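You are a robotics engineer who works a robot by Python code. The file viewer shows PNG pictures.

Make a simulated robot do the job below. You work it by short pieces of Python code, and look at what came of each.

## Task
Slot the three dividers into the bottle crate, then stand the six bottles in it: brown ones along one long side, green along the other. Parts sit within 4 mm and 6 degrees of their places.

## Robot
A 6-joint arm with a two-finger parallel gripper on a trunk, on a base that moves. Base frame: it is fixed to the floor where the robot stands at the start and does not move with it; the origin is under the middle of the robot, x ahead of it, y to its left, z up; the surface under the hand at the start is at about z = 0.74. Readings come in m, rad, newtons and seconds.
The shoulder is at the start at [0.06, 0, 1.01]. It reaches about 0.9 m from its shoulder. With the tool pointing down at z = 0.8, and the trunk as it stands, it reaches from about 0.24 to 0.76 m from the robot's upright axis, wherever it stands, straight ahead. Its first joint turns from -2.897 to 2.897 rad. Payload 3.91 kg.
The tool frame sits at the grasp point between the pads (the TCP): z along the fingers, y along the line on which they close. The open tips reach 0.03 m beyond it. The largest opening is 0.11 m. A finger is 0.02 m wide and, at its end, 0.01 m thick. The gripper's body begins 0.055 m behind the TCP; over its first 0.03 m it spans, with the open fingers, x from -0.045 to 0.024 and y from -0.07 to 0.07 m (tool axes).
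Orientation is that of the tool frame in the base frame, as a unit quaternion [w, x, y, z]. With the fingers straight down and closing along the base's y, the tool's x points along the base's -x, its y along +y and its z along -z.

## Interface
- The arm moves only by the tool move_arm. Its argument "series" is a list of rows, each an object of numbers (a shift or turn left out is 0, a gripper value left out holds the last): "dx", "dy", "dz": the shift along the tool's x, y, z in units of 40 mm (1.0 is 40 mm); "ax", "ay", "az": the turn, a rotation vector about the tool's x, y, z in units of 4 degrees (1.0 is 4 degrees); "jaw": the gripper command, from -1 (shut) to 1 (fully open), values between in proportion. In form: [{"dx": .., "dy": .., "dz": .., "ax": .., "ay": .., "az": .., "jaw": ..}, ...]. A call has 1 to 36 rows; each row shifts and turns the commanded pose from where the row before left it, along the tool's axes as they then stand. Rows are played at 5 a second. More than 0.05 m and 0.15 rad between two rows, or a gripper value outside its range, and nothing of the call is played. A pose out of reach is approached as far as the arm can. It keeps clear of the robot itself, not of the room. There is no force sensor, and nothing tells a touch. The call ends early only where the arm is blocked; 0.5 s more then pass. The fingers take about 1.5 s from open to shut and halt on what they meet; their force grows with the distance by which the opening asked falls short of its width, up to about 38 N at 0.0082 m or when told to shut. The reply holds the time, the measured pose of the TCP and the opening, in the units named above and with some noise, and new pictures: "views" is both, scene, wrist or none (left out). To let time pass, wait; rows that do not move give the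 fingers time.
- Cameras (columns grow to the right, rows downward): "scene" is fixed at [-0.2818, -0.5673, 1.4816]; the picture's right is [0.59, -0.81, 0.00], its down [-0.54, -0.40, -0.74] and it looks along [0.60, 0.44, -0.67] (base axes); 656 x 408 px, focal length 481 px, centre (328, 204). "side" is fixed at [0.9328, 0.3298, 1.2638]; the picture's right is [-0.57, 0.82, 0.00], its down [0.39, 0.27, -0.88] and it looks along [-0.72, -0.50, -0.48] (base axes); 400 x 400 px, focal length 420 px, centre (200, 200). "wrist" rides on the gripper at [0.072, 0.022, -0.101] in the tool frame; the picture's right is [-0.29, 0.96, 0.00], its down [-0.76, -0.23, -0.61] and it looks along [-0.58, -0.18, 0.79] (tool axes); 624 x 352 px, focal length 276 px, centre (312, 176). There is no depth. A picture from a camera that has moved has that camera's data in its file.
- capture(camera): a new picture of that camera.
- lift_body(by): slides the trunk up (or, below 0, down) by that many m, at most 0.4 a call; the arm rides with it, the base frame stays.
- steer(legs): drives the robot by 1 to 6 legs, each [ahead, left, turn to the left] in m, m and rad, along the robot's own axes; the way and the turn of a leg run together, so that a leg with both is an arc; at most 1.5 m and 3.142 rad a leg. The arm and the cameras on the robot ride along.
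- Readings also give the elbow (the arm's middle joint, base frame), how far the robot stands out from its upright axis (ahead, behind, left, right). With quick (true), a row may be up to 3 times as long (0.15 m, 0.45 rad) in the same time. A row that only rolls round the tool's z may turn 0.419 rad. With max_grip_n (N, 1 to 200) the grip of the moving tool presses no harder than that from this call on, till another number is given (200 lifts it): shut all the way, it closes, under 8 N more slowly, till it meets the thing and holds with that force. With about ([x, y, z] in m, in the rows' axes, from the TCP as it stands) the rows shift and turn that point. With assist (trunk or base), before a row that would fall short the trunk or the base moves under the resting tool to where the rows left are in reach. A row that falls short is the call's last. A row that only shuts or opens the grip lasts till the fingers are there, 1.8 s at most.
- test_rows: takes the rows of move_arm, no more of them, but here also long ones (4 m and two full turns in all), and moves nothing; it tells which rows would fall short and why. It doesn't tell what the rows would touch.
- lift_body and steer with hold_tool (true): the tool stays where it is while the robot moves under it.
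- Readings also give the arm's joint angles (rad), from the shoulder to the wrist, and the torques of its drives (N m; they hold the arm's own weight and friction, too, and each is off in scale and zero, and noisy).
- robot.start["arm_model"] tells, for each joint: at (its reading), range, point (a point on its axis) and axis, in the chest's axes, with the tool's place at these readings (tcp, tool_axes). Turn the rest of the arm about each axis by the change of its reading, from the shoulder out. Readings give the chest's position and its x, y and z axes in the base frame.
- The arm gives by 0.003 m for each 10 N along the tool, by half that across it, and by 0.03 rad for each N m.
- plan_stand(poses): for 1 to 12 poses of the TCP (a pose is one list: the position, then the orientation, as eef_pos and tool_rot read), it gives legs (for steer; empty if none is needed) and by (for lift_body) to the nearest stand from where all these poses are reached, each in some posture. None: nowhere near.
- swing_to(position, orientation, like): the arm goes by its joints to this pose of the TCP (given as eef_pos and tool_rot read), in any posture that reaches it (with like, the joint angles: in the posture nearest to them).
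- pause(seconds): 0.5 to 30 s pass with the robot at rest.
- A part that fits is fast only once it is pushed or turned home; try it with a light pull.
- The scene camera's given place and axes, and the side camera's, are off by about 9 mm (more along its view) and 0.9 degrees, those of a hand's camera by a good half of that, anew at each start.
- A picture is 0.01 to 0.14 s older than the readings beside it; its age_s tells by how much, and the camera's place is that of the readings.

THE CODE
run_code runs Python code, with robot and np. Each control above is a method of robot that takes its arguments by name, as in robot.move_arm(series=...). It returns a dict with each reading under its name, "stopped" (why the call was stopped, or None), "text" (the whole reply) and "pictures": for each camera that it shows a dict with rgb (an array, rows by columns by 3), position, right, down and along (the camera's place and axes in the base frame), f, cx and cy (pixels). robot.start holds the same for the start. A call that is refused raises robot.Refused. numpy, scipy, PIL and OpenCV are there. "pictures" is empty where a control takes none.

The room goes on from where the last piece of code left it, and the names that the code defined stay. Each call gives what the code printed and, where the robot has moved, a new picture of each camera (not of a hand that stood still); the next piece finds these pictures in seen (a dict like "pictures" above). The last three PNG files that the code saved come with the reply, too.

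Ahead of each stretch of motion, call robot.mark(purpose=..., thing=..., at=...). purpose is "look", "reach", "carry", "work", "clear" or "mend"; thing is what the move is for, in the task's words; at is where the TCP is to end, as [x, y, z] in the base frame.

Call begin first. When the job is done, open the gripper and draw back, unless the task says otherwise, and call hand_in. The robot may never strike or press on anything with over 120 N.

Request:
begin()

```text
The code runs in /workdir/runs/start0.
time: 0.0
eef_pos: [0.3154, -0.3487, 1.0364]
tool_rot: [0.0, -0.001, 1.0, 0.0]
opening: 0.1102
joint angles: [0.937, 0.403, 0.0, 1.429, 0.0, 1.309, -0.937]
joint torques: [0.52, -13.92, 0.2, -6.7, -0.05, 0.08, -0.25]
elbow: [0.1278, -0.0924, 1.3562]
trunk travel left (down, up): [-0.45, 0.14]
robot x, y, heading: [-0.0014, 0.0026, 0.004]
stands out: [0.37, 0.296, 0.296, 0.419]
chest position: [-0.0003, 0.0001, 1.0099]
chest axes: [[1.0, 0.0, -0.0002], [0.0, 1.0, 0.0003], [0.0002, -0.0003, 1.0]]
at 0 s; pictures: scene, wrist, side
```

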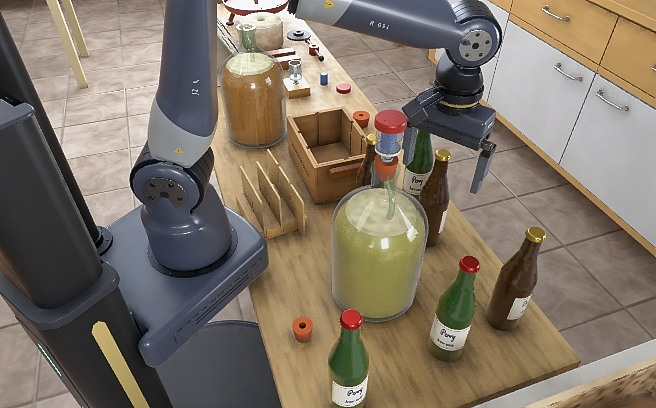

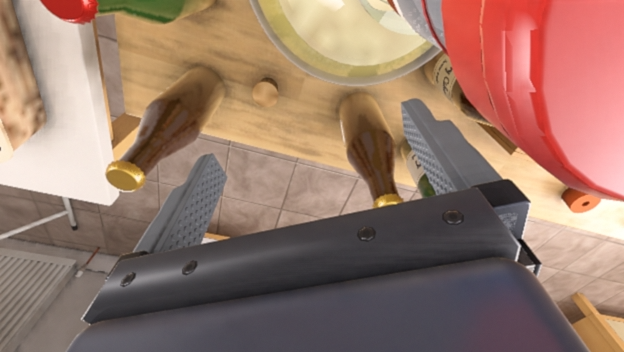

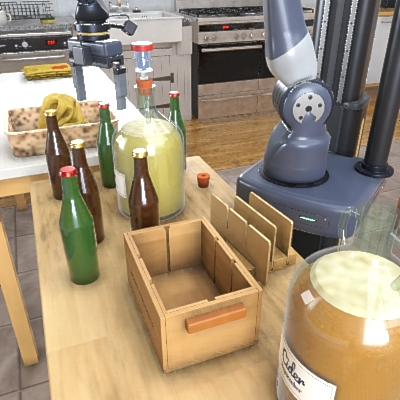

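```python
import numpy as np, cv2
from PIL import Image
s=robot.start
print(s.keys())
for k,v in s.items():
    if k not in('pictures','text'): print(k,v)
for n,p in s['pictures'].items():
    print(n,{k:(v if k!='rgb' else v.shape) for k,v in p.items()})
def up(rgb,box=None,k=3,name='a.png'):
    im=Image.fromarray(np.asarray(rgb).astype(np.uint8))
    if box: im=im.crop(box)
    im=im.resize((int(im.width*k),int(im.height*k)),Image.BICUBIC); im.save(name)
up(s['pictures']['scene']['rgb'],(200,80,560,408),4,'a.png')
up(s['pictures']['side']['rgb'],(30,60,330,400),4,'b.png')
```

```text
dict_keys(['stopped', 'text', 'time', 'eef_pos', 'tool_rot', 'opening', 'joint angles', 'joint torques', 'elbow', 'trunk travel left (down, up)', 'robot x, y, heading', 'stands out', 'chest position', 'chest axes', 'pictures', 'arm_model'])
stopped None
time 0.0
eef_pos [0.3154, -0.3487, 1.0364]
tool_rot [0.0, -0.001, 1.0, 0.0]
opening 0.1102
joint angles [0.937, 0.403, 0.0, 1.429, 0.0, 1.309, -0.937]
joint torques [0.52, -13.92, 0.2, -6.7, -0.05, 0.08, -0.25]
elbow [0.1278, -0.0924, 1.3562]
trunk travel left (down, up) [-0.45, 0.14]
robot x, y, heading [-0.0014, 0.0026, 0.004]
stands out [0.37, 0.296, 0.296, 0.419]
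chest position [-0.0003, 0.0001, 1.0099]
chest axes [[1.0, 0.0, -0.0002], [0.0, 1.0, 0.0003], [0.0002, -0.0003, 1.0]]
arm_model {'at': [0.93777, 0.40282, 0.0, 1.42942, -0.00035, 1.30935, -0.93707], 'range': [[-2.86234, 2.86234], [-1.46608, 2.05949], [0.0, 0.0], [0.03491, 2.6529], [-2.86234, 2.86234], [-2.00713, 2.00713], [-3.00197, 3.00197]], 'point': [[0.0598, 0.0002, -0.1655], [0.0598, 0.0003, 0.0002], [0.0851, -0.0342, 0.1007], [0.1277, -0.0924, 0.3469], [0.1846, -0.1699, 0.2901], [0.3152, -0.3478, 0.2312], [0.3152, -0.3479, 0.1612]], 'axis': [[0.0002, -0.0003, -1.0], [0.8062, 0.5916, 0.0], [0.0, 0.0, 0.0], [0.8062, 0.5916, 0.0], [0.5716, -0.7789, -0.258], [0.8062, 0.5917, -0.0003], [0.0, -0.0006, -1.0]], 'slides': [False, False, False, False, False, False, False], 'tcp': [0.3152, -0.348, 0.0262], 'tool_axes': [[-1.0, 0.0005, 0.0], [0.0005, 1.0, -0.0006], [0.0, -0.0006, -1.0]]}
scene {'position': array([-0.2818, -0.5673,  1.4816]), 'right': array([ 0.5887, -0.8083,  0.    ]), 'down': array([-0.5431, -0.3955, -0.7407]), 'along': array([ 0.5987,  0.4361, -0.6718]), 'f': 480.9, 'cx': 328.0, 'cy': 204.0, 'age_s': 0.045, 'rgb': (408, 656, 3)}
wrist {'position': array([ 0.2441, -0.3285,  1.1357]), 'right': array([0.2903, 0.9569, 0.0011]), 'down': array([ 0.7595, -0.2311,  0.6081]), 'along': array([ 0.5821, -0.1757, -0.7939]), 'f': 275.5, 'cx': 312.0, 'cy': 176.0, 'age_s': 0.042, 'rgb': (352, 624, 3)}
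side {'position': array([0.9328, 0.3298, 1.2638]), 'right': array([-0.5735,  0.8192,  0.    ]), 'down': array([ 0.3902,  0.2731, -0.8793]), 'along': array([-0.7203, -0.5043, -0.4763]), 'f': 419.7, 'cx': 200.0, 'cy': 200.0, 'age_s': 0.045, 'rgb': (400, 400, 3)}
at 0 s; pictures: a.png, b.png
```

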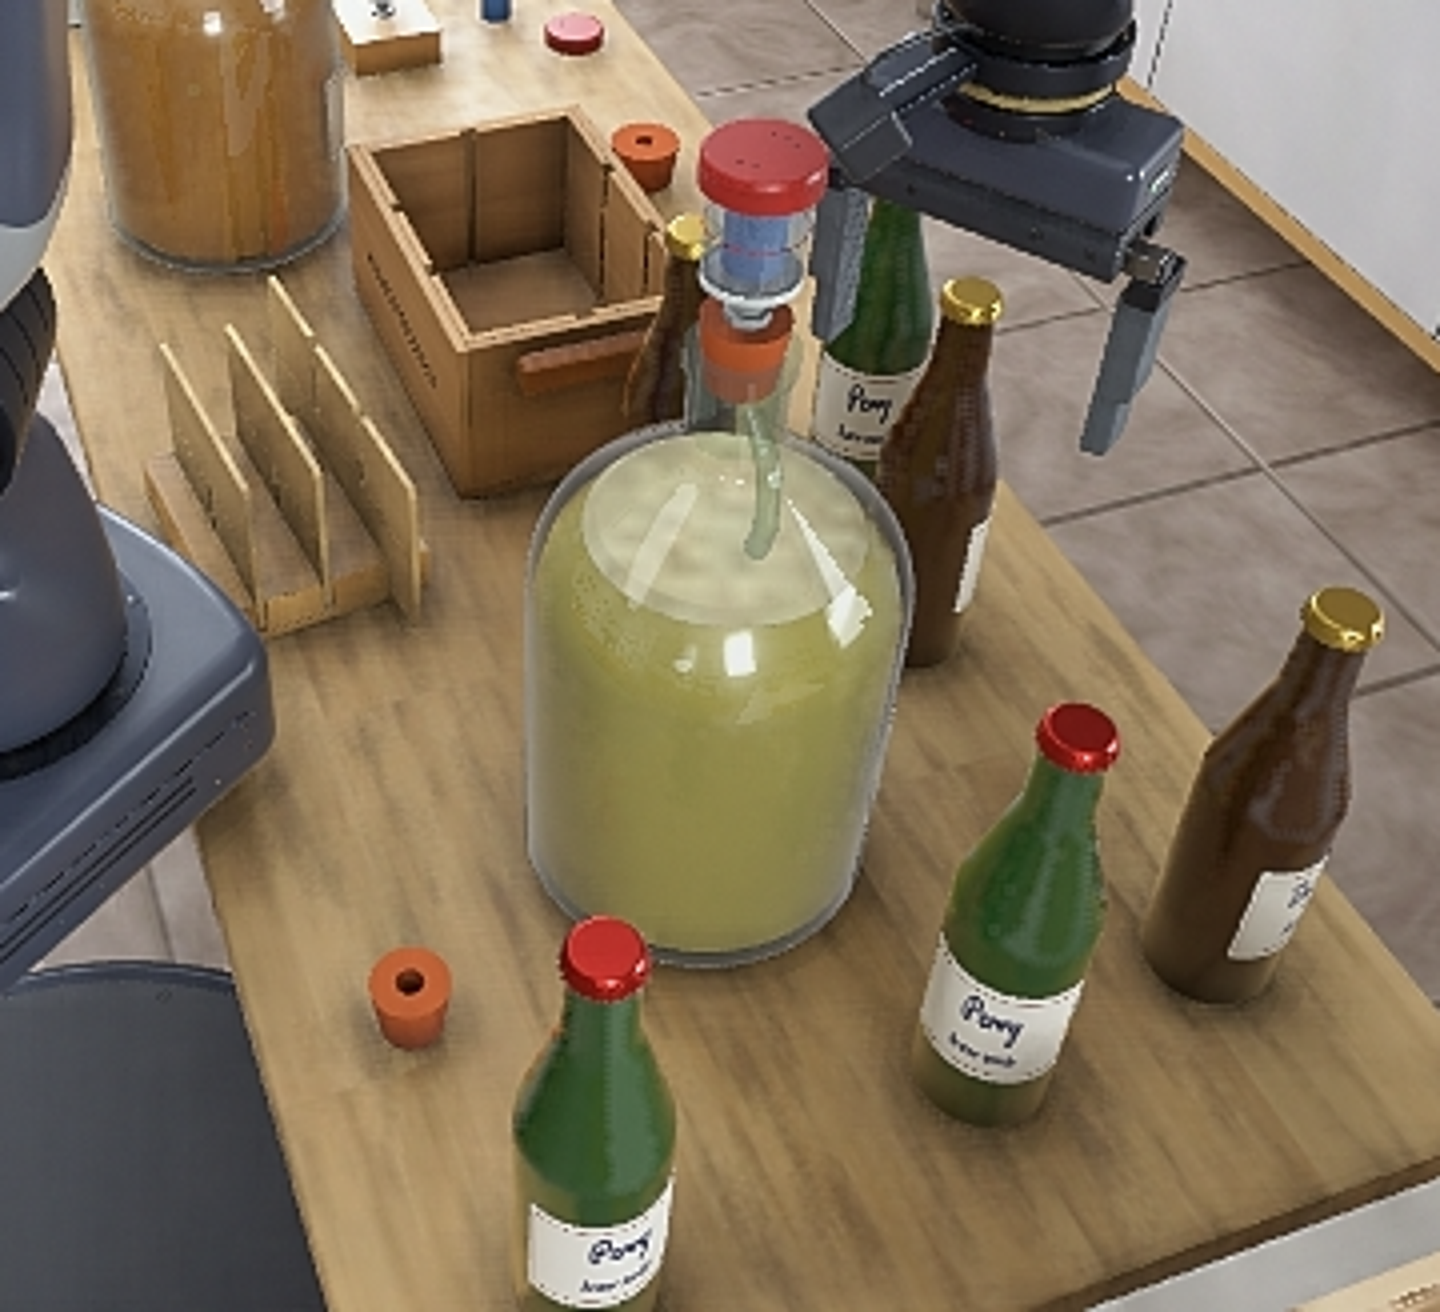

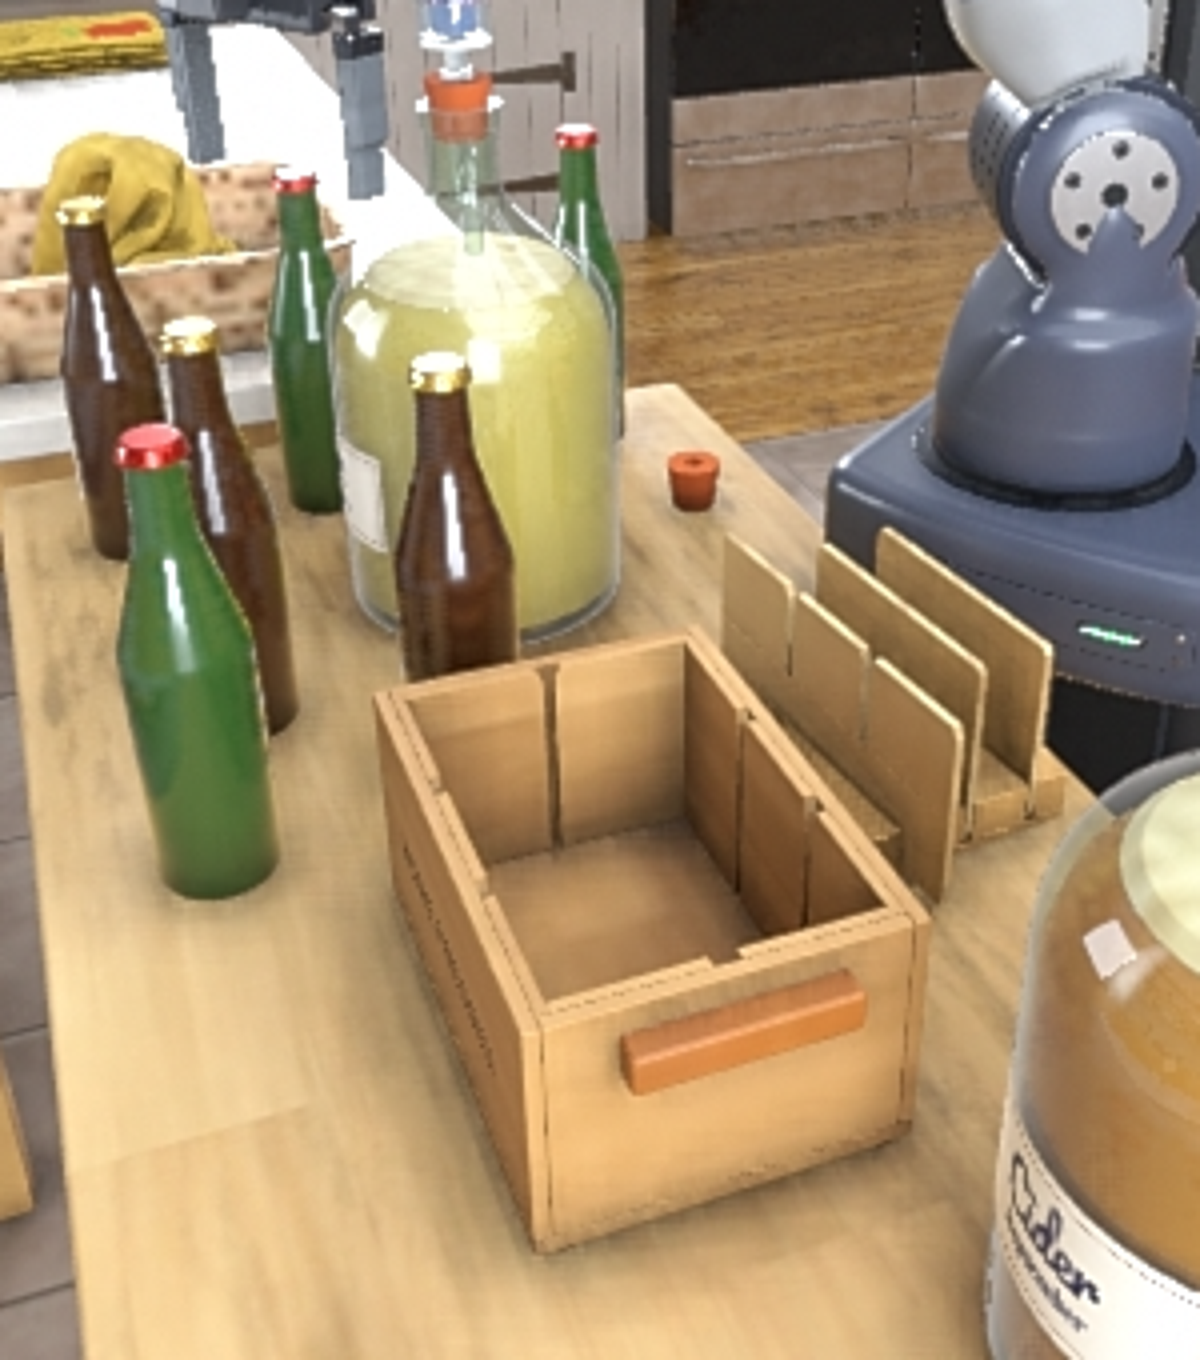

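```python
import time
def avg(cam,n=6):
    ps=[robot.capture(camera=cam)['pictures'][cam] for i in range(n)]
    p=dict(ps[-1]); p['rgb']=np.mean([q['rgb'].astype(float) for q in ps],0)
    for k in ('position','right','down','along'): p[k]=np.mean([q[k] for q in ps],0)
    return p
SC0=avg('scene');SD0=avg('side');W0=avg('wrist')
from PIL import ImageDraw
def zoom(p,box,k=8,name='a.png',pts=None,lines=None,grid=10,gamma=1.0):
    rgb=np.clip(p['rgb'],0,255).astype(float)
    if gamma!=1: rgb=255*(rgb/255)**gamma
    x0,y0,x1,y1=box
    # continuous pixel coordinates: pixel i covers [i,i+1)
    im=Image.fromarray(rgb.astype(np.uint8)).crop(box).resize((int((x1-x0)*k),int((y1-y0)*k)),Image.BICUBIC)
    d=ImageDraw.Draw(im)
    if grid:
        for x in range(int(np.ceil(x0/grid))*grid,x1,grid):
            d.line([((x-x0)*k,0),((x-x0)*k,8)],fill=(0,255,255)); d.text(((x-x0)*k+2,8),str(x),fill=(0,255,255))
            for y in range(int(np.ceil(y0/grid))*grid,y1,grid):
                d.rectangle([(x-x0)*k-1,(y-y0)*k-1,(x-x0)*k,(y-y0)*k],fill=(0,255,255))
        for y in range(int(np.ceil(y0/grid))*grid,y1,grid):
            d.line([(0,(y-y0)*k),(8,(y-y0)*k)],fill=(0,255,255)); d.text((10,(y-y0)*k-4),str(y),fill=(0,255,255))
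    if pts is not None:
        for u,v in pts:
            a,b=(u-x0)*k,(v-y0)*k; d.ellipse([a-3,b-3,a+3,b+3],outline=(255,0,255))
    if lines is not None:
        for (u,v),(u2,v2) in lines:
            d.line([((u-x0)*k,(v-y0)*k),((u2-x0)*k,(v2-y0)*k)],fill=(0,0,255))
    im.save(name)
zoom(SC0,(225,95,385,250),8,'a.png')
zoom(SD0,(115,185,305,380),7,'b.png')
print(np.std(SC0['rgb']-s['pictures']['scene']['rgb']))
```

```text
0.8267713625581936
at 0 s; pictures: a.png, b.png
```

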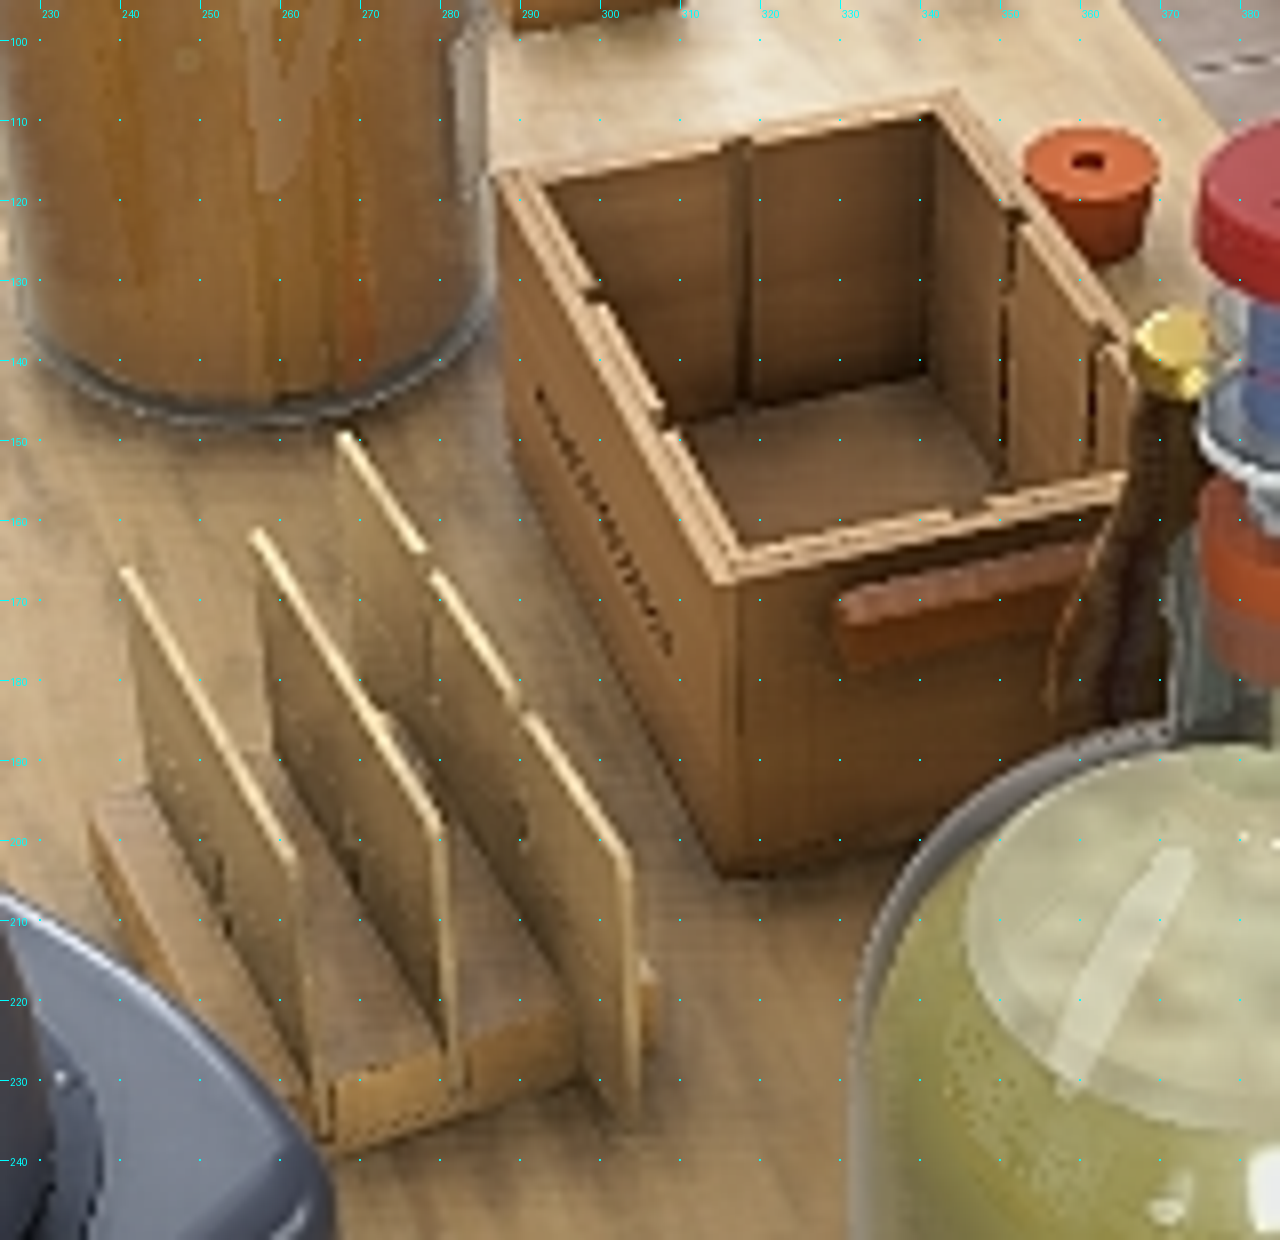

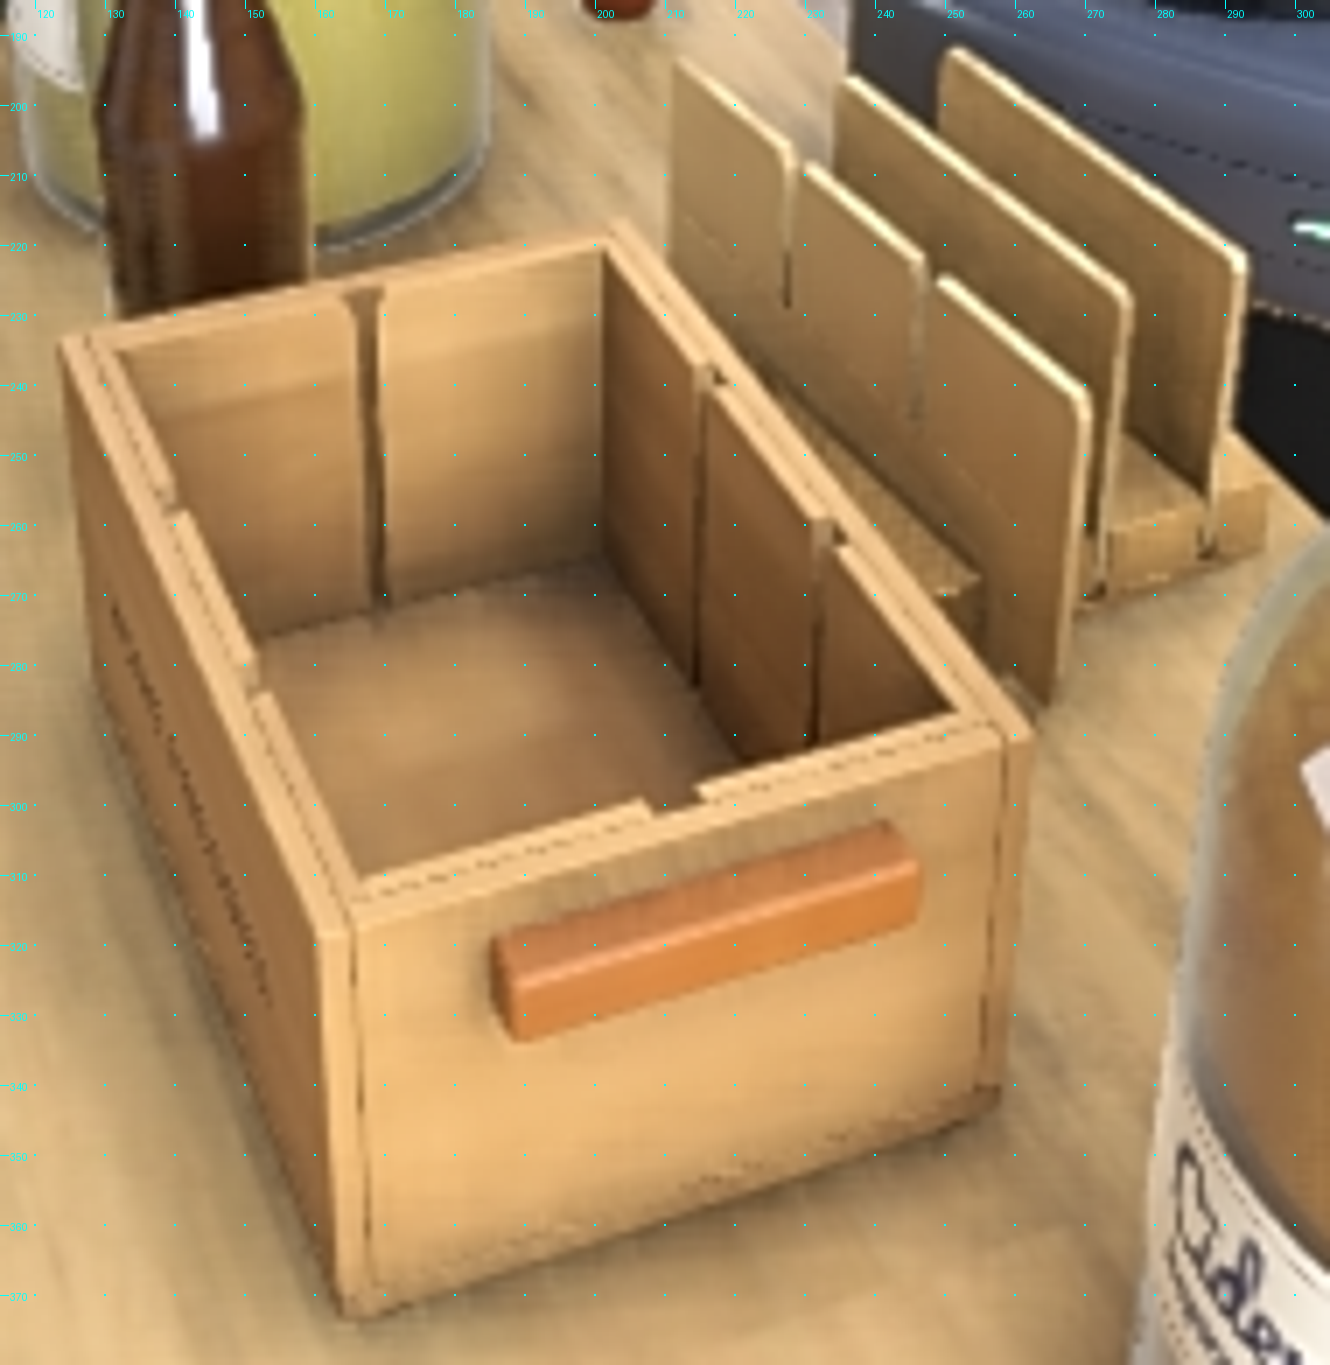

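```python
def ray(p,uv):
    d=p['along']+p['right']*(uv[0]-p['cx'])/p['f']+p['down']*(uv[1]-p['cy'])/p['f']
    return np.array(p['position']),d/np.linalg.norm(d)
def proj(p,X):
    X=np.asarray(X,float)-p['position']; z=X@p['along']
    return np.stack([p['cx']+p['f']*(X@p['right'])/z,p['cy']+p['f']*(X@p['down'])/z],-1)
def tri(*obs):
    A=np.zeros((3,3));b=np.zeros(3)
    for p,uv in obs:
        o,d=ray(p,uv);M=np.eye(3)-np.outer(d,d);A+=M;b+=M@o
    X=np.linalg.solve(A,b)
    return X,[np.round(proj(p,X)-uv,1) for p,uv in obs]
def onz(p,uv,z):
    o,d=ray(p,uv);return o+d*(z-o[2])/d[2]
np.set_printoptions(precision=4,suppress=True,linewidth=150)
pairs={'A':((287.0,116.3),(262.3,290)),'B':((344.3,106.2),(160.5,318.5)),'C':((314.8,167.8),(203,216.5)),
'L+':((268,149.3),(270,241.5)),'L-':((303.3,202),(212,193.5)),'S1+':((257,161.3),(276,226.5)),'S1-':((279.8,198.3),(236,196)),'S2+':((240.7,166),(292.5,221.5)),'S2-':((261.3,202),(251,192))}
for k,(a,b) in pairs.items(): print(k,*tri((SC0,a),(SD0,b)))
print(onz(SC0,(315,204.5),.74),onz(SD0,(164.5,373.5),.74))
zoom(SC0,(330,95,560,408),4,'a.png')
zoom(SD0,(30,30,220,290),5,'b.png')
zoom(W0,(0,0,624,352),2.2,'c.png',grid=20)
```

```text
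A [0.4835 0.1221 0.8459] [array([-2.3, -0.5]), array([-3.8,  0.6])]
B [0.6106 0.0344 0.8424] [array([-1. ,  0.1]), array([-1.8, -0.1])]
C [ 0.3578 -0.0661  0.8494] [array([-0.2, -0. ]), array([-0.2,  0. ])]
L+ [0.3556 0.0715 0.8422] [array([-2.3, -0.5]), array([-2.9,  0.6])]
L- [ 0.2611 -0.1101  0.8449] [array([-0.5, -0. ]), array([-0.5,  0. ])]
S1+ [0.3062 0.0594 0.8439] [array([-2.2, -0.6]), array([-2.6,  0.6])]
S1- [ 0.242  -0.0633  0.8444] [array([-1.3, -0.2]), array([-1.2,  0.2])]
S2+ [0.2729 0.0772 0.8441] [array([-2.5, -0.8]), array([-2.8,  0.8])]
S2- [ 0.2106 -0.0434  0.8466] [array([-0.9, -0.2]), array([-0.8,  0.2])]
[ 0.3602 -0.0628  0.74  ] [0.6144 0.0425 0.74  ]
at 0 s; pictures: a.png, b.png, c.png
```

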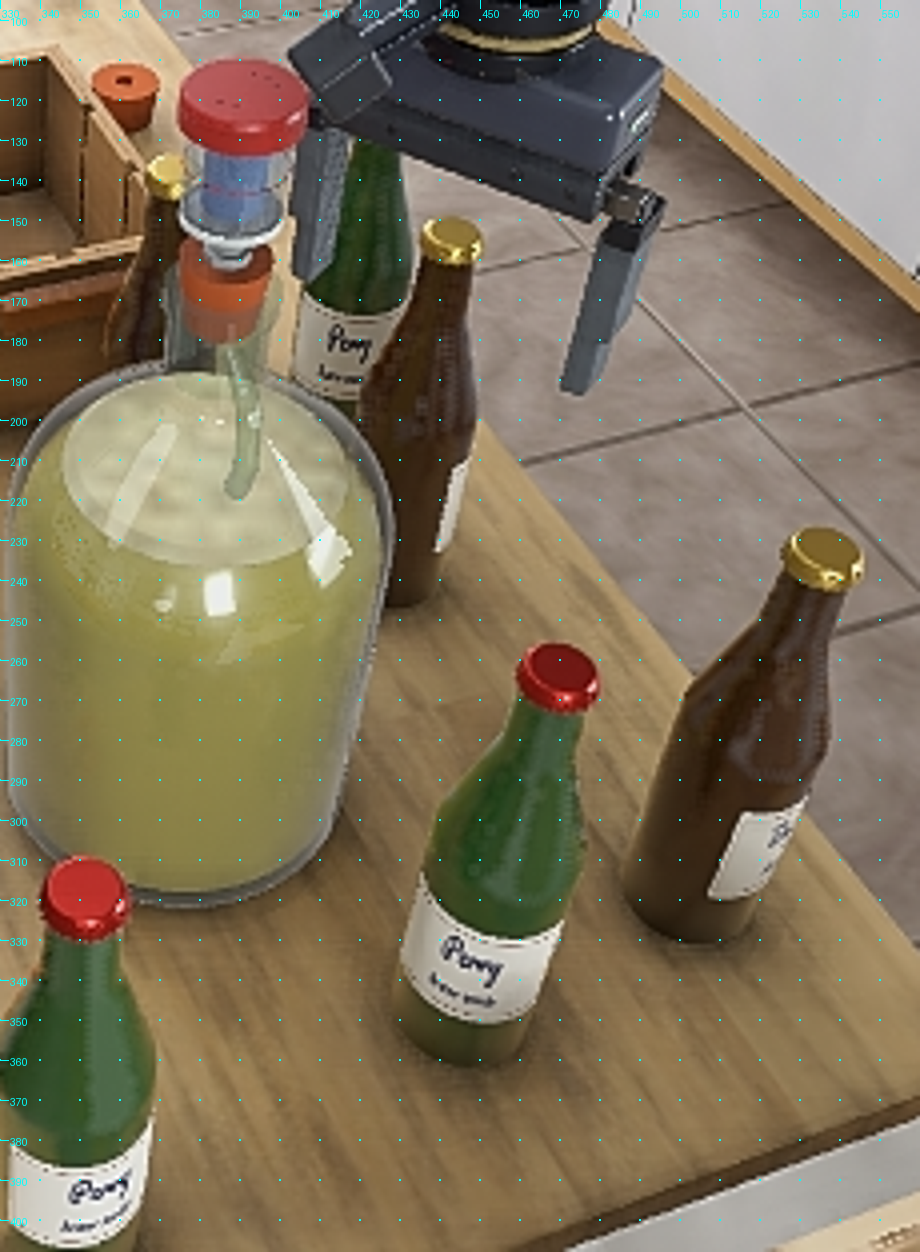

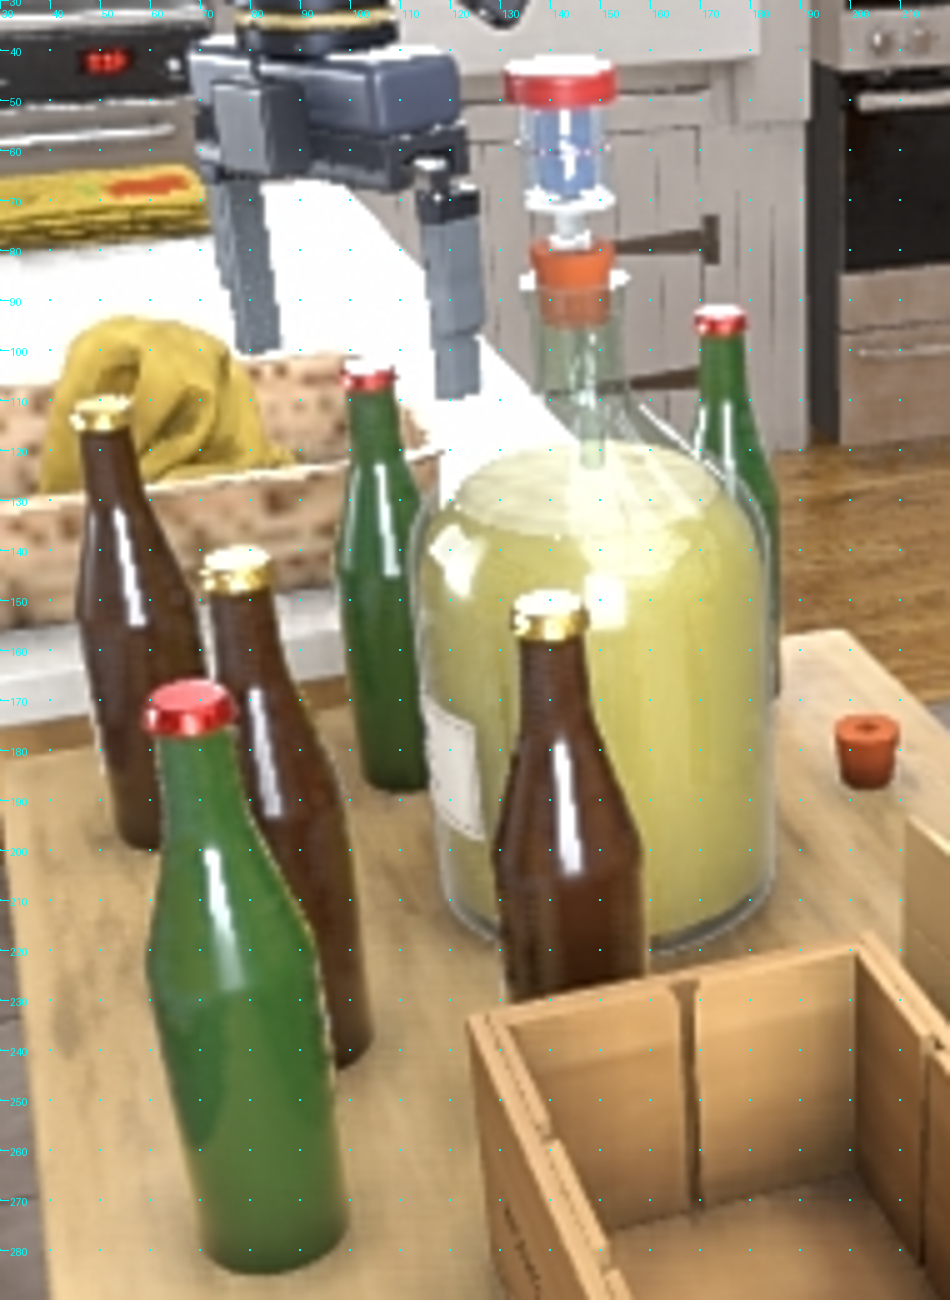

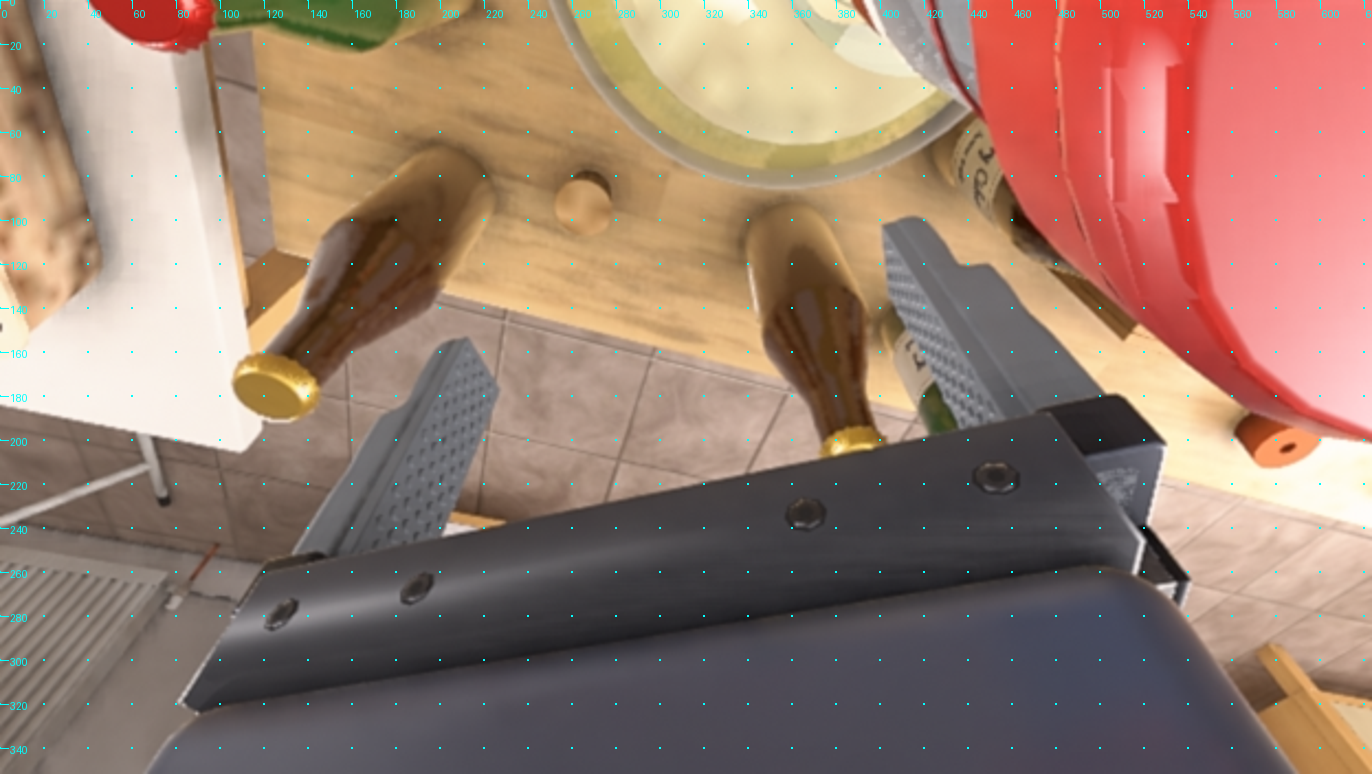

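```python
pairs2={'b1':((372,137.3),(140,150.3)),'b2':((443,153.8),(77,141.3)),'b3':((536,232.8),(50,110.5)),'g1':((469.7,261.5),(103.8,103)),'g2':((351,316.5),(174,92.3)),'air':((391,117.7),(142,43)),
'bung':((302.5,324.5),(203.3,175.3)),'tipR':((474,191),(81.5,100)),'tipL':((408,163),(121.5,109))}
for k,(a,b) in pairs2.items(): print(k,*tri((SC0,a),(SD0,b)))
print('g3',onz(SD0,(68,169),.94),onz(SD0,(84.5,277),.74))
print('b3 wrist',onz(W0,(125,174),.94))
zoom(SC0,(130,0,400,170),5,'a.png')
zoom(SD0,(220,0,400,400),3,'b.png')
```

```text
b1 [ 0.3824 -0.1909  0.9649] [array([ 1.9, -0.4]), array([1.9, 0.4])]
b2 [ 0.4194 -0.3229  0.964 ] [array([ 3.4, -1.6]), array([3.2, 1.4])]
b3 [ 0.3224 -0.5278  0.9659] [array([ 6.6, -3.4]), array([4.1, 2.4])]
g1 [ 0.2031 -0.4707  0.9689] [array([ 5.6, -2. ]), array([3.1, 1.3])]
g2 [ 0.0222 -0.3883  0.9737] [array([ 4.4, -0.3]), array([2. , 0.1])]
air [ 0.2275 -0.3085  1.1306] [array([ 3.7, -1.2]), array([2.4, 0.8])]
bung [ 0.074  -0.2574  0.7772] [array([1.5, 0. ]), array([ 0.9, -0. ])]
tipR [ 0.3084 -0.4248  1.0054] [array([ 5.9, -2.8]), array([4., 2.])]
tipL [ 0.3044 -0.3083  1.006 ] [array([ 3.3, -1.1]), array([2.6, 0.8])]
g3 [ 0.4851 -0.2859  0.94  ] [ 0.5295 -0.2285  0.74  ]
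b3 wrist [ 0.3371 -0.5302  0.94  ]
at 0 s; pictures: a.png, b.png
```

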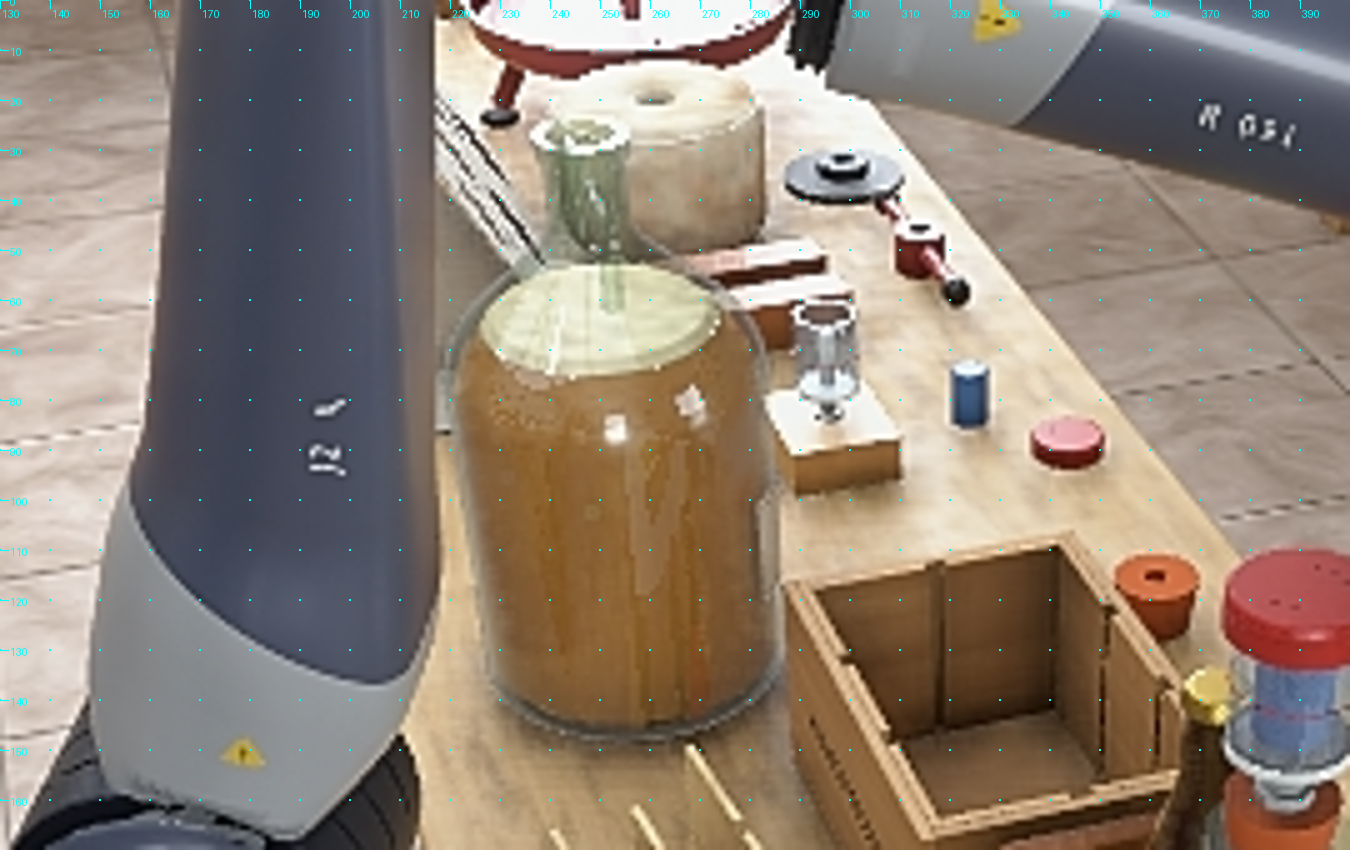

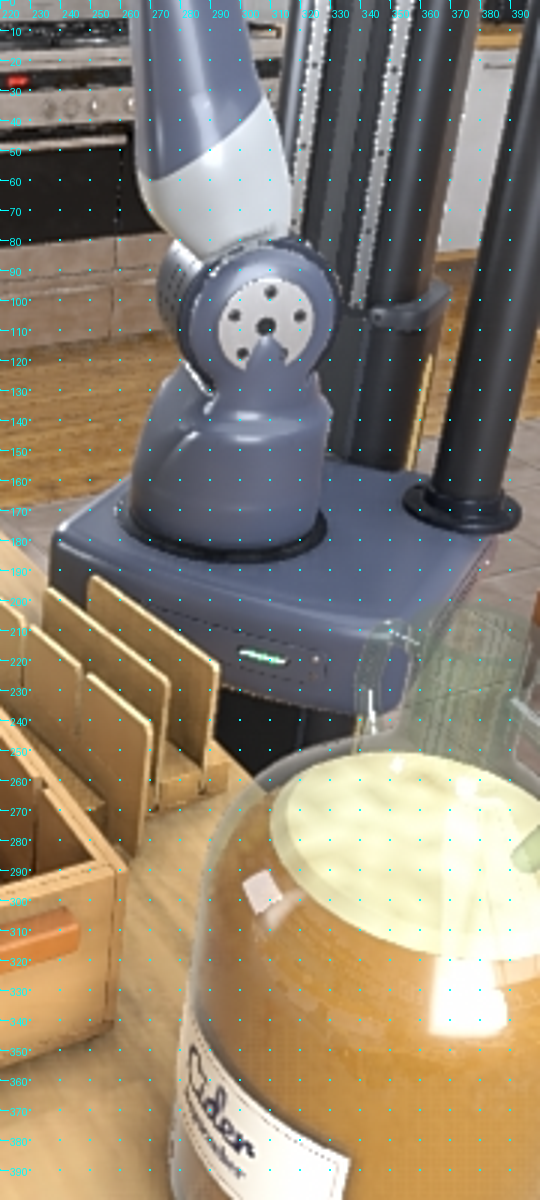

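```python
from scipy.spatial.transform import Rotation as Ro, Slerp
from scipy.optimize import least_squares
def q2R(q): return Ro.from_quat([q[1],q[2],q[3],q[0]]).as_matrix()
def R2q(R): q=Ro.from_matrix(R).as_quat(); return [float(q[3]),float(q[0]),float(q[1]),float(q[2])]
R0=np.diag([-1.,1,-1])
def Ry(deg): return Ro.from_euler('z',deg,degrees=True).as_matrix()@R0
rs=[robot.capture(camera='wrist') for i in range(10)]
print(rs[0].keys())
for r in rs[:10]:
    if 'eef_pos' in r:
        p=r['pictures']['wrist'];R=q2R(r['tool_rot'])
        print(r['eef_pos'],r['tool_rot'],p['position'],R.T@(p['position']-r['eef_pos']),R.T@p['along'],R.T@p['right'])
    else: print(r['pictures']['wrist']['position'],r['pictures']['wrist']['along'])
def adj(p,d):
    q=dict(p);Rr=Ro.from_rotvec(d[3:6]).as_matrix()
    q['position']=p['position']+d[:3]
    for k in('right','down','along'): q[k]=Rr@p[k]
    return q
allp={**pairs,**pairs2}
names=list(allp)
def res(x):
    a=adj(SC0,x[:6]);b=adj(SD0,x[6:12]);P=dict(zip(names,x[12:].reshape(-1,3)))
    r=[x[:3]/.006,x[3:6]/.01,x[6:9]/.006,x[9:12]/.01]
    for n in names: r+= [(proj(a,P[n])-allp[n][0])/.6,(proj(b,P[n])-allp[n][1])/.6]
    r+=[(P['tipR']-[.3154,-.3487-.06,1.0064])/.002,(P['tipL']-[.3154,-.3487+.06,1.0064])/.002]
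    for g in (['A','B','C'],['L+','L-','S1+','S1-','S2+','S2-'],['b1','b2','b3','g1','g2']):
        z=np.array([P[n][2] for n in g]); r.append((z-z.mean())/.001)
    return np.concatenate(r)
x0=np.r_[np.zeros(12),np.concatenate([tri((SC0,allp[n][0]),(SD0,allp[n][1]))[0] for n in names])]
o=least_squares(res,x0);print(o.cost,o.x[:12])
P=dict(zip(names,o.x[12:].reshape(-1,3)))
for n in names: print(n,P[n])
SCa=adj(SC0,o.x[:6]);SDa=adj(SD0,o.x[6:12])
print('table',onz(SCa,(315,204.5),.74),onz(SDa,(164.5,373.5),.74))
print('g3',onz(SDa,(68,169),P['b1'][2]))
print('demi2',onz(SCa,(256,128),.74),onz(SCa,(246,26),1.04))
```

```text
dict_keys(['stopped', 'text', 'taken', 'pictures'])
[ 0.2441 -0.3285  1.1357] [ 0.5821 -0.1757 -0.7939]
[ 0.2441 -0.3285  1.1357] [ 0.5821 -0.1757 -0.7939]
[ 0.2441 -0.3285  1.1357] [ 0.5821 -0.1757 -0.7939]
[ 0.2441 -0.3285  1.1357] [ 0.5821 -0.1757 -0.7939]
[ 0.2441 -0.3285  1.1357] [ 0.5821 -0.1757 -0.7939]
[ 0.2441 -0.3285  1.1357] [ 0.5821 -0.1757 -0.7939]
[ 0.2441 -0.3285  1.1357] [ 0.5821 -0.1757 -0.7939]
[ 0.2441 -0.3285  1.1357] [ 0.5821 -0.1757 -0.7939]
[ 0.2441 -0.3285  1.1357] [ 0.5821 -0.1757 -0.7939]
[ 0.2441 -0.3285  1.1357] [ 0.5821 -0.1757 -0.7939]
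8.670772629880032 [-0.0033  0.0001  0.0092  0.0023 -0.0101  0.011  -0.0044 -0.003  -0.0056  0.0015 -0.0049 -0.0115]
A [0.4925 0.1369 0.8545]
B [0.6188 0.0513 0.8545]
C [ 0.3687 -0.0486  0.8541]
L+ [0.365  0.0871 0.8472]
L- [ 0.2714 -0.0928  0.8469]
S1+ [0.3154 0.0751 0.8474]
S1- [ 0.2519 -0.0465  0.8466]
S2+ [0.2816 0.0926 0.8471]
S2- [ 0.2201 -0.0267  0.8474]
b1 [ 0.3956 -0.1702  0.9677]
b2 [ 0.4286 -0.3042  0.9675]
b3 [ 0.3267 -0.513   0.9676]
g1 [ 0.2101 -0.4558  0.9677]
g2 [ 0.0296 -0.3726  0.9678]
air [ 0.2451 -0.2853  1.1274]
bung [ 0.0811 -0.2423  0.7746]
tipR [ 0.3156 -0.4082  1.0061]
tipL [ 0.316  -0.2889  1.0063]
table [ 0.3735 -0.0421  0.74  ] [0.6139 0.048  0.74  ]
g3 [ 0.5257 -0.2152  0.9677]
demi2 [0.5313 0.2936 0.74  ] [0.5208 0.2777 1.04  ]
at 0 s; pictures: none, as the robot has not moved
```

```python
CUR={'p':np.array(s['eef_pos']),'R':q2R(s['tool_rot'])}
def rows_from(poses,jaws=None,start=None):
    p,R=(CUR['p'],CUR['R']) if start is None else start
    rows=[]
    for i,(p2,R2) in enumerate(poses):
        d=R.T@(np.array(p2)-p)/.04; a=Ro.from_matrix(R.T@R2).as_rotvec(degrees=True)/4
        r=dict(dx=float(d[0]),dy=float(d[1]),dz=float(d[2]),ax=float(a[0]),ay=float(a[1]),az=float(a[2]))
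        if jaws is not None and jaws[i] is not None: r['jaw']=float(jaws[i])
        rows.append(r);p,R=np.array(p2),R2
    return rows
def test(poses):
    r=robot.test_rows(series=rows_from(poses)); return r['text']
tests={'L':([.318,-.003,.85],62),'S1':([.284,.014,.85],62),'S2':([.251,.033,.85],62),'S2up':([.251,.033,.98],62),'S2-':([.241,.015,.85],62),'S2-up':([.241,.015,.98],62),
'cr':([.494,.001,.85],56),'crS':([.52,.03,.85],-34),'g2':([.03,-.373,.95],-60),'g2up':([.03,-.373,1.2],-60),'b3':([.327,-.513,.95],-30),'b3up':([.327,-.513,1.2],-30),'crup':([.55,.04,1.15],-34)}
for k,(p,y) in tests.items():
    print(k,test([([.40,-.2,1.1],Ry(20)),(p,Ry(y))]))
```

```text
L every row is in reach
S1 every row is in reach
S2 every row is in reach
S2up every row is in reach
S2- would fall short: row 2 (row 2: the arm would meet the robot's body; short by 0.012 m and 0.017 rad; the last pose is in reach with the trunk moved by -0.05 m; with assist the robot looks for a place from which the rows are in reach)
S2-up every row is in reach
cr every row is in reach
crS every row is in reach
g2 every row is in reach
g2up every row is in reach
b3 every row is in reach
b3up would fall short: row 2 (row 2: joint 5 at its end (1 is at the shoulder); short by 0.021 m and 0.052 rad; the last pose is in reach with the trunk moved by 0.1 m; with assist the robot looks for a place from which the rows are in reach)
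crup every row is in reach
at 0 s; pictures: scene, wrist, side
```

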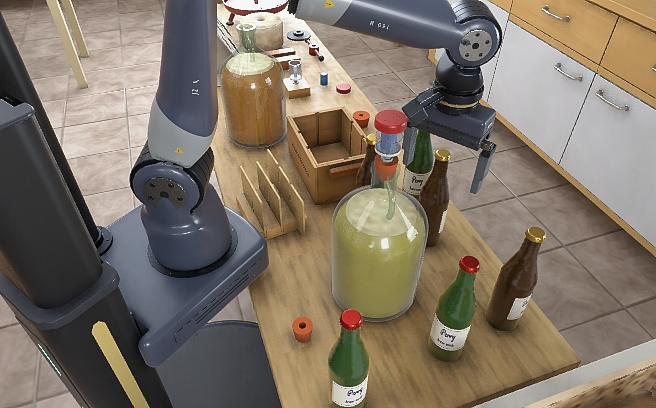

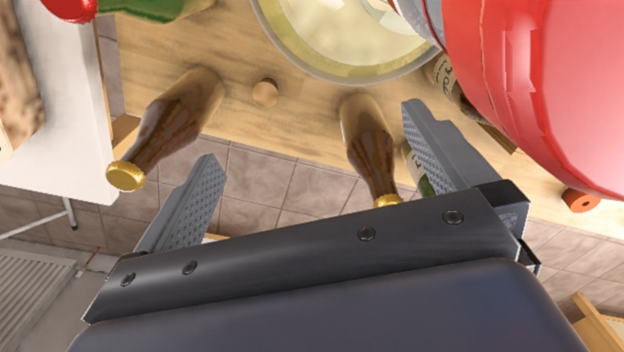

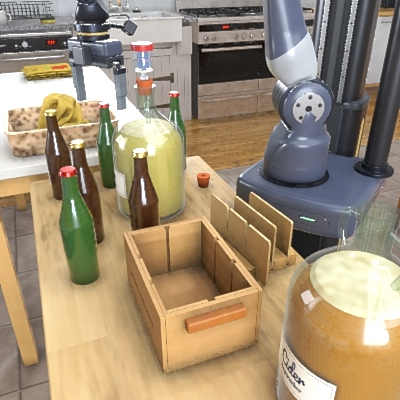

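```python
def asR(y): return Ry(y) if np.isscalar(y) else np.array(y)
def plan(wps,v=.04,w=.13,blend=.04,acc=.018,vend=None,start=None):
    """wps: list of (pos,yaw|R[,vmax for the segment ending here]); rounded corners, ramped speed (per row units)"""
    p0,Rs=(CUR['p'],CUR['R']) if start is None else start
    Ps=[np.array(p0)]+[np.array(a[0],float) for a in wps];Rl=[Rs]+[asR(a[1]) for a in wps];V=[a[2] if len(a)>2 else v for a in wps]
    n=len(wps);sl=Slerp(np.arange(n+1),Ro.from_matrix(np.array(Rl)))
    L=[np.linalg.norm(Ps[i+1]-Ps[i]) for i in range(n)]
    def lin(t):
        i=min(int(t),n-1);return Ps[i]+(Ps[i+1]-Ps[i])*(t-i)
    ts=np.linspace(0,n,n*400+1);X=np.array([lin(t) for t in ts])
    for i in range(1,n):
        b=min(blend,L[i-1]/2,L[i]/2)
        if b<1e-4: continue
        ta,tb=i-b/L[i-1],i+b/L[i];A_,B_=lin(ta),lin(tb)
        for j in np.where((ts>=ta)&(ts<=tb))[0]:
            t=ts[j];u=.5*(t-ta)/(i-ta) if t<=i else .5+.5*(t-i)/(tb-i)
            X[j]=(1-u)**2*A_+2*u*(1-u)*Ps[i]+u*u*B_
    Q=sl(ts);ds=np.linalg.norm(np.diff(X,axis=0),axis=1);da=(Q[:-1].inv()*Q[1:]).magnitude()
    dl=np.maximum(np.maximum(ds,da*v/w),1e-9)
    vm=np.array([V[min(int(t),n-1)] for t in ts]);vm[0]=vm[-1]=min(.006,vm[-1])
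    for j in range(len(dl)): vm[j+1]=min(vm[j+1],np.sqrt(vm[j]**2+2*acc*dl[j]))
    for j in range(len(dl))[::-1]: vm[j]=min(vm[j],np.sqrt(vm[j+1]**2+2*acc*dl[j]))
    T=np.r_[0,np.cumsum(dl/((vm[1:]+vm[:-1])/2))];N=max(1,int(np.ceil(T[-1])))
    tt=np.interp(np.linspace(0,T[-1],N+1)[1:],T,ts)
    return [(np.array([np.interp(t,ts,X[:,k]) for k in range(3)]),sl(min(t,n)).as_matrix()) for t in tt]
def jawv(o): return float(np.clip(o/.11*2-1,-1,1))
LOG=[]
def yawof(R): return np.degrees(np.arctan2(-R[1,0],-R[0,0]))
def play(poses,jaws=None,views='none',check=True,**kw):
    for a in range(0,len(poses),36):
        ps=poses[a:a+36];rows=rows_from(ps,None if jaws is None else jaws[a:a+36])
        if check:
            t=robot.test_rows(series=rows)['text']
            if 'every row is in reach' not in t: print('NOT PLAYED',t); return None
        r=robot.move_arm(series=rows,views=views,**kw) if views!='none' else robot.move_arm(series=rows,**kw)
        CUR['p'],CUR['R']=np.array(ps[-1][0]),ps[-1][1];LOG.append(r)
        Rm=q2R(r['tool_rot'])
        print(len(rows),'rows t',r['time'],'pos',r['eef_pos'],'err',np.round((np.array(r['eef_pos'])-CUR['p'])*1000,1),'rot err',np.round(Ro.from_matrix(Rm@CUR['R'].T).as_rotvec(degrees=True),2),'open',r['opening'],'stopped',r['stopped'])
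        if r['stopped']:
            print(r['text']);CUR['p'],CUR['R']=np.array(r['eef_pos']),Rm;return r
    return r
def go(wps,jaw=None,jaw_at=0,**kw):
    pk={k:kw.pop(k) for k in list(kw) if k in('v','w','blend','acc')}
    ps=plan(wps,**pk);j=[None]*len(ps)
    if jaw is not None: j[min(len(ps)-1,int(jaw_at*len(ps)))]=jaw
    return play(ps,j,**kw)
V={}
def snap(name,n=4):
    V[name]={c:avg(c,n) for c in('wrist','scene','side')};V[name]['r']=LOG[-1];V[name]['cmd']=(CUR['p'].copy(),CUR['R'].copy())
    return V[name]['wrist']
robot.mark(purpose='reach',thing='long divider',at=[.318,-.003,.85])
r=go([([.365,-.345,1.09],0),([.40,-.22,1.09],8),([.395,-.07,1.03],25)],blend=.05)
w=snap('a1');print(r['text'])
zoom(w,(0,0,624,352),2.4,'a.png',grid=20)
```

```text
11 rows t 2.7 pos [0.3963, -0.07, 1.0315] err [1.3 0.  1.5] rot err [-0.11 -0.02  0.07] open 0.1102 stopped None
time: 2.7
eef_pos: [0.3963, -0.07, 1.0315]
tool_rot: [0.0, -0.217, 0.976, -0.001]
opening: 0.1102
joint angles: [0.204, 0.176, 0.0, 1.724, -0.002, 1.243, -0.639]
joint torques: [-0.58, -10.03, 0.23, -6.31, -0.01, 0.16, -0.2]
elbow: [0.092, -0.0068, 1.3756]
joints allow a turn about the tool's z of: [3.491, -2.269]
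trunk travel left (down, up): [-0.45, 0.14]
robot x, y, heading: [-0.0014, 0.0026, 0.004]
stands out: [0.443, 0.296, 0.296, 0.296]
chest position: [0.0013, -0.0004, 1.0105]
chest axes: [[1.0, 0.0, -0.0004], [0.0, 1.0, -0.0003], [0.0004, 0.0003, 1.0]]
at 3 s; pictures: scene, wrist, side, a.png
```

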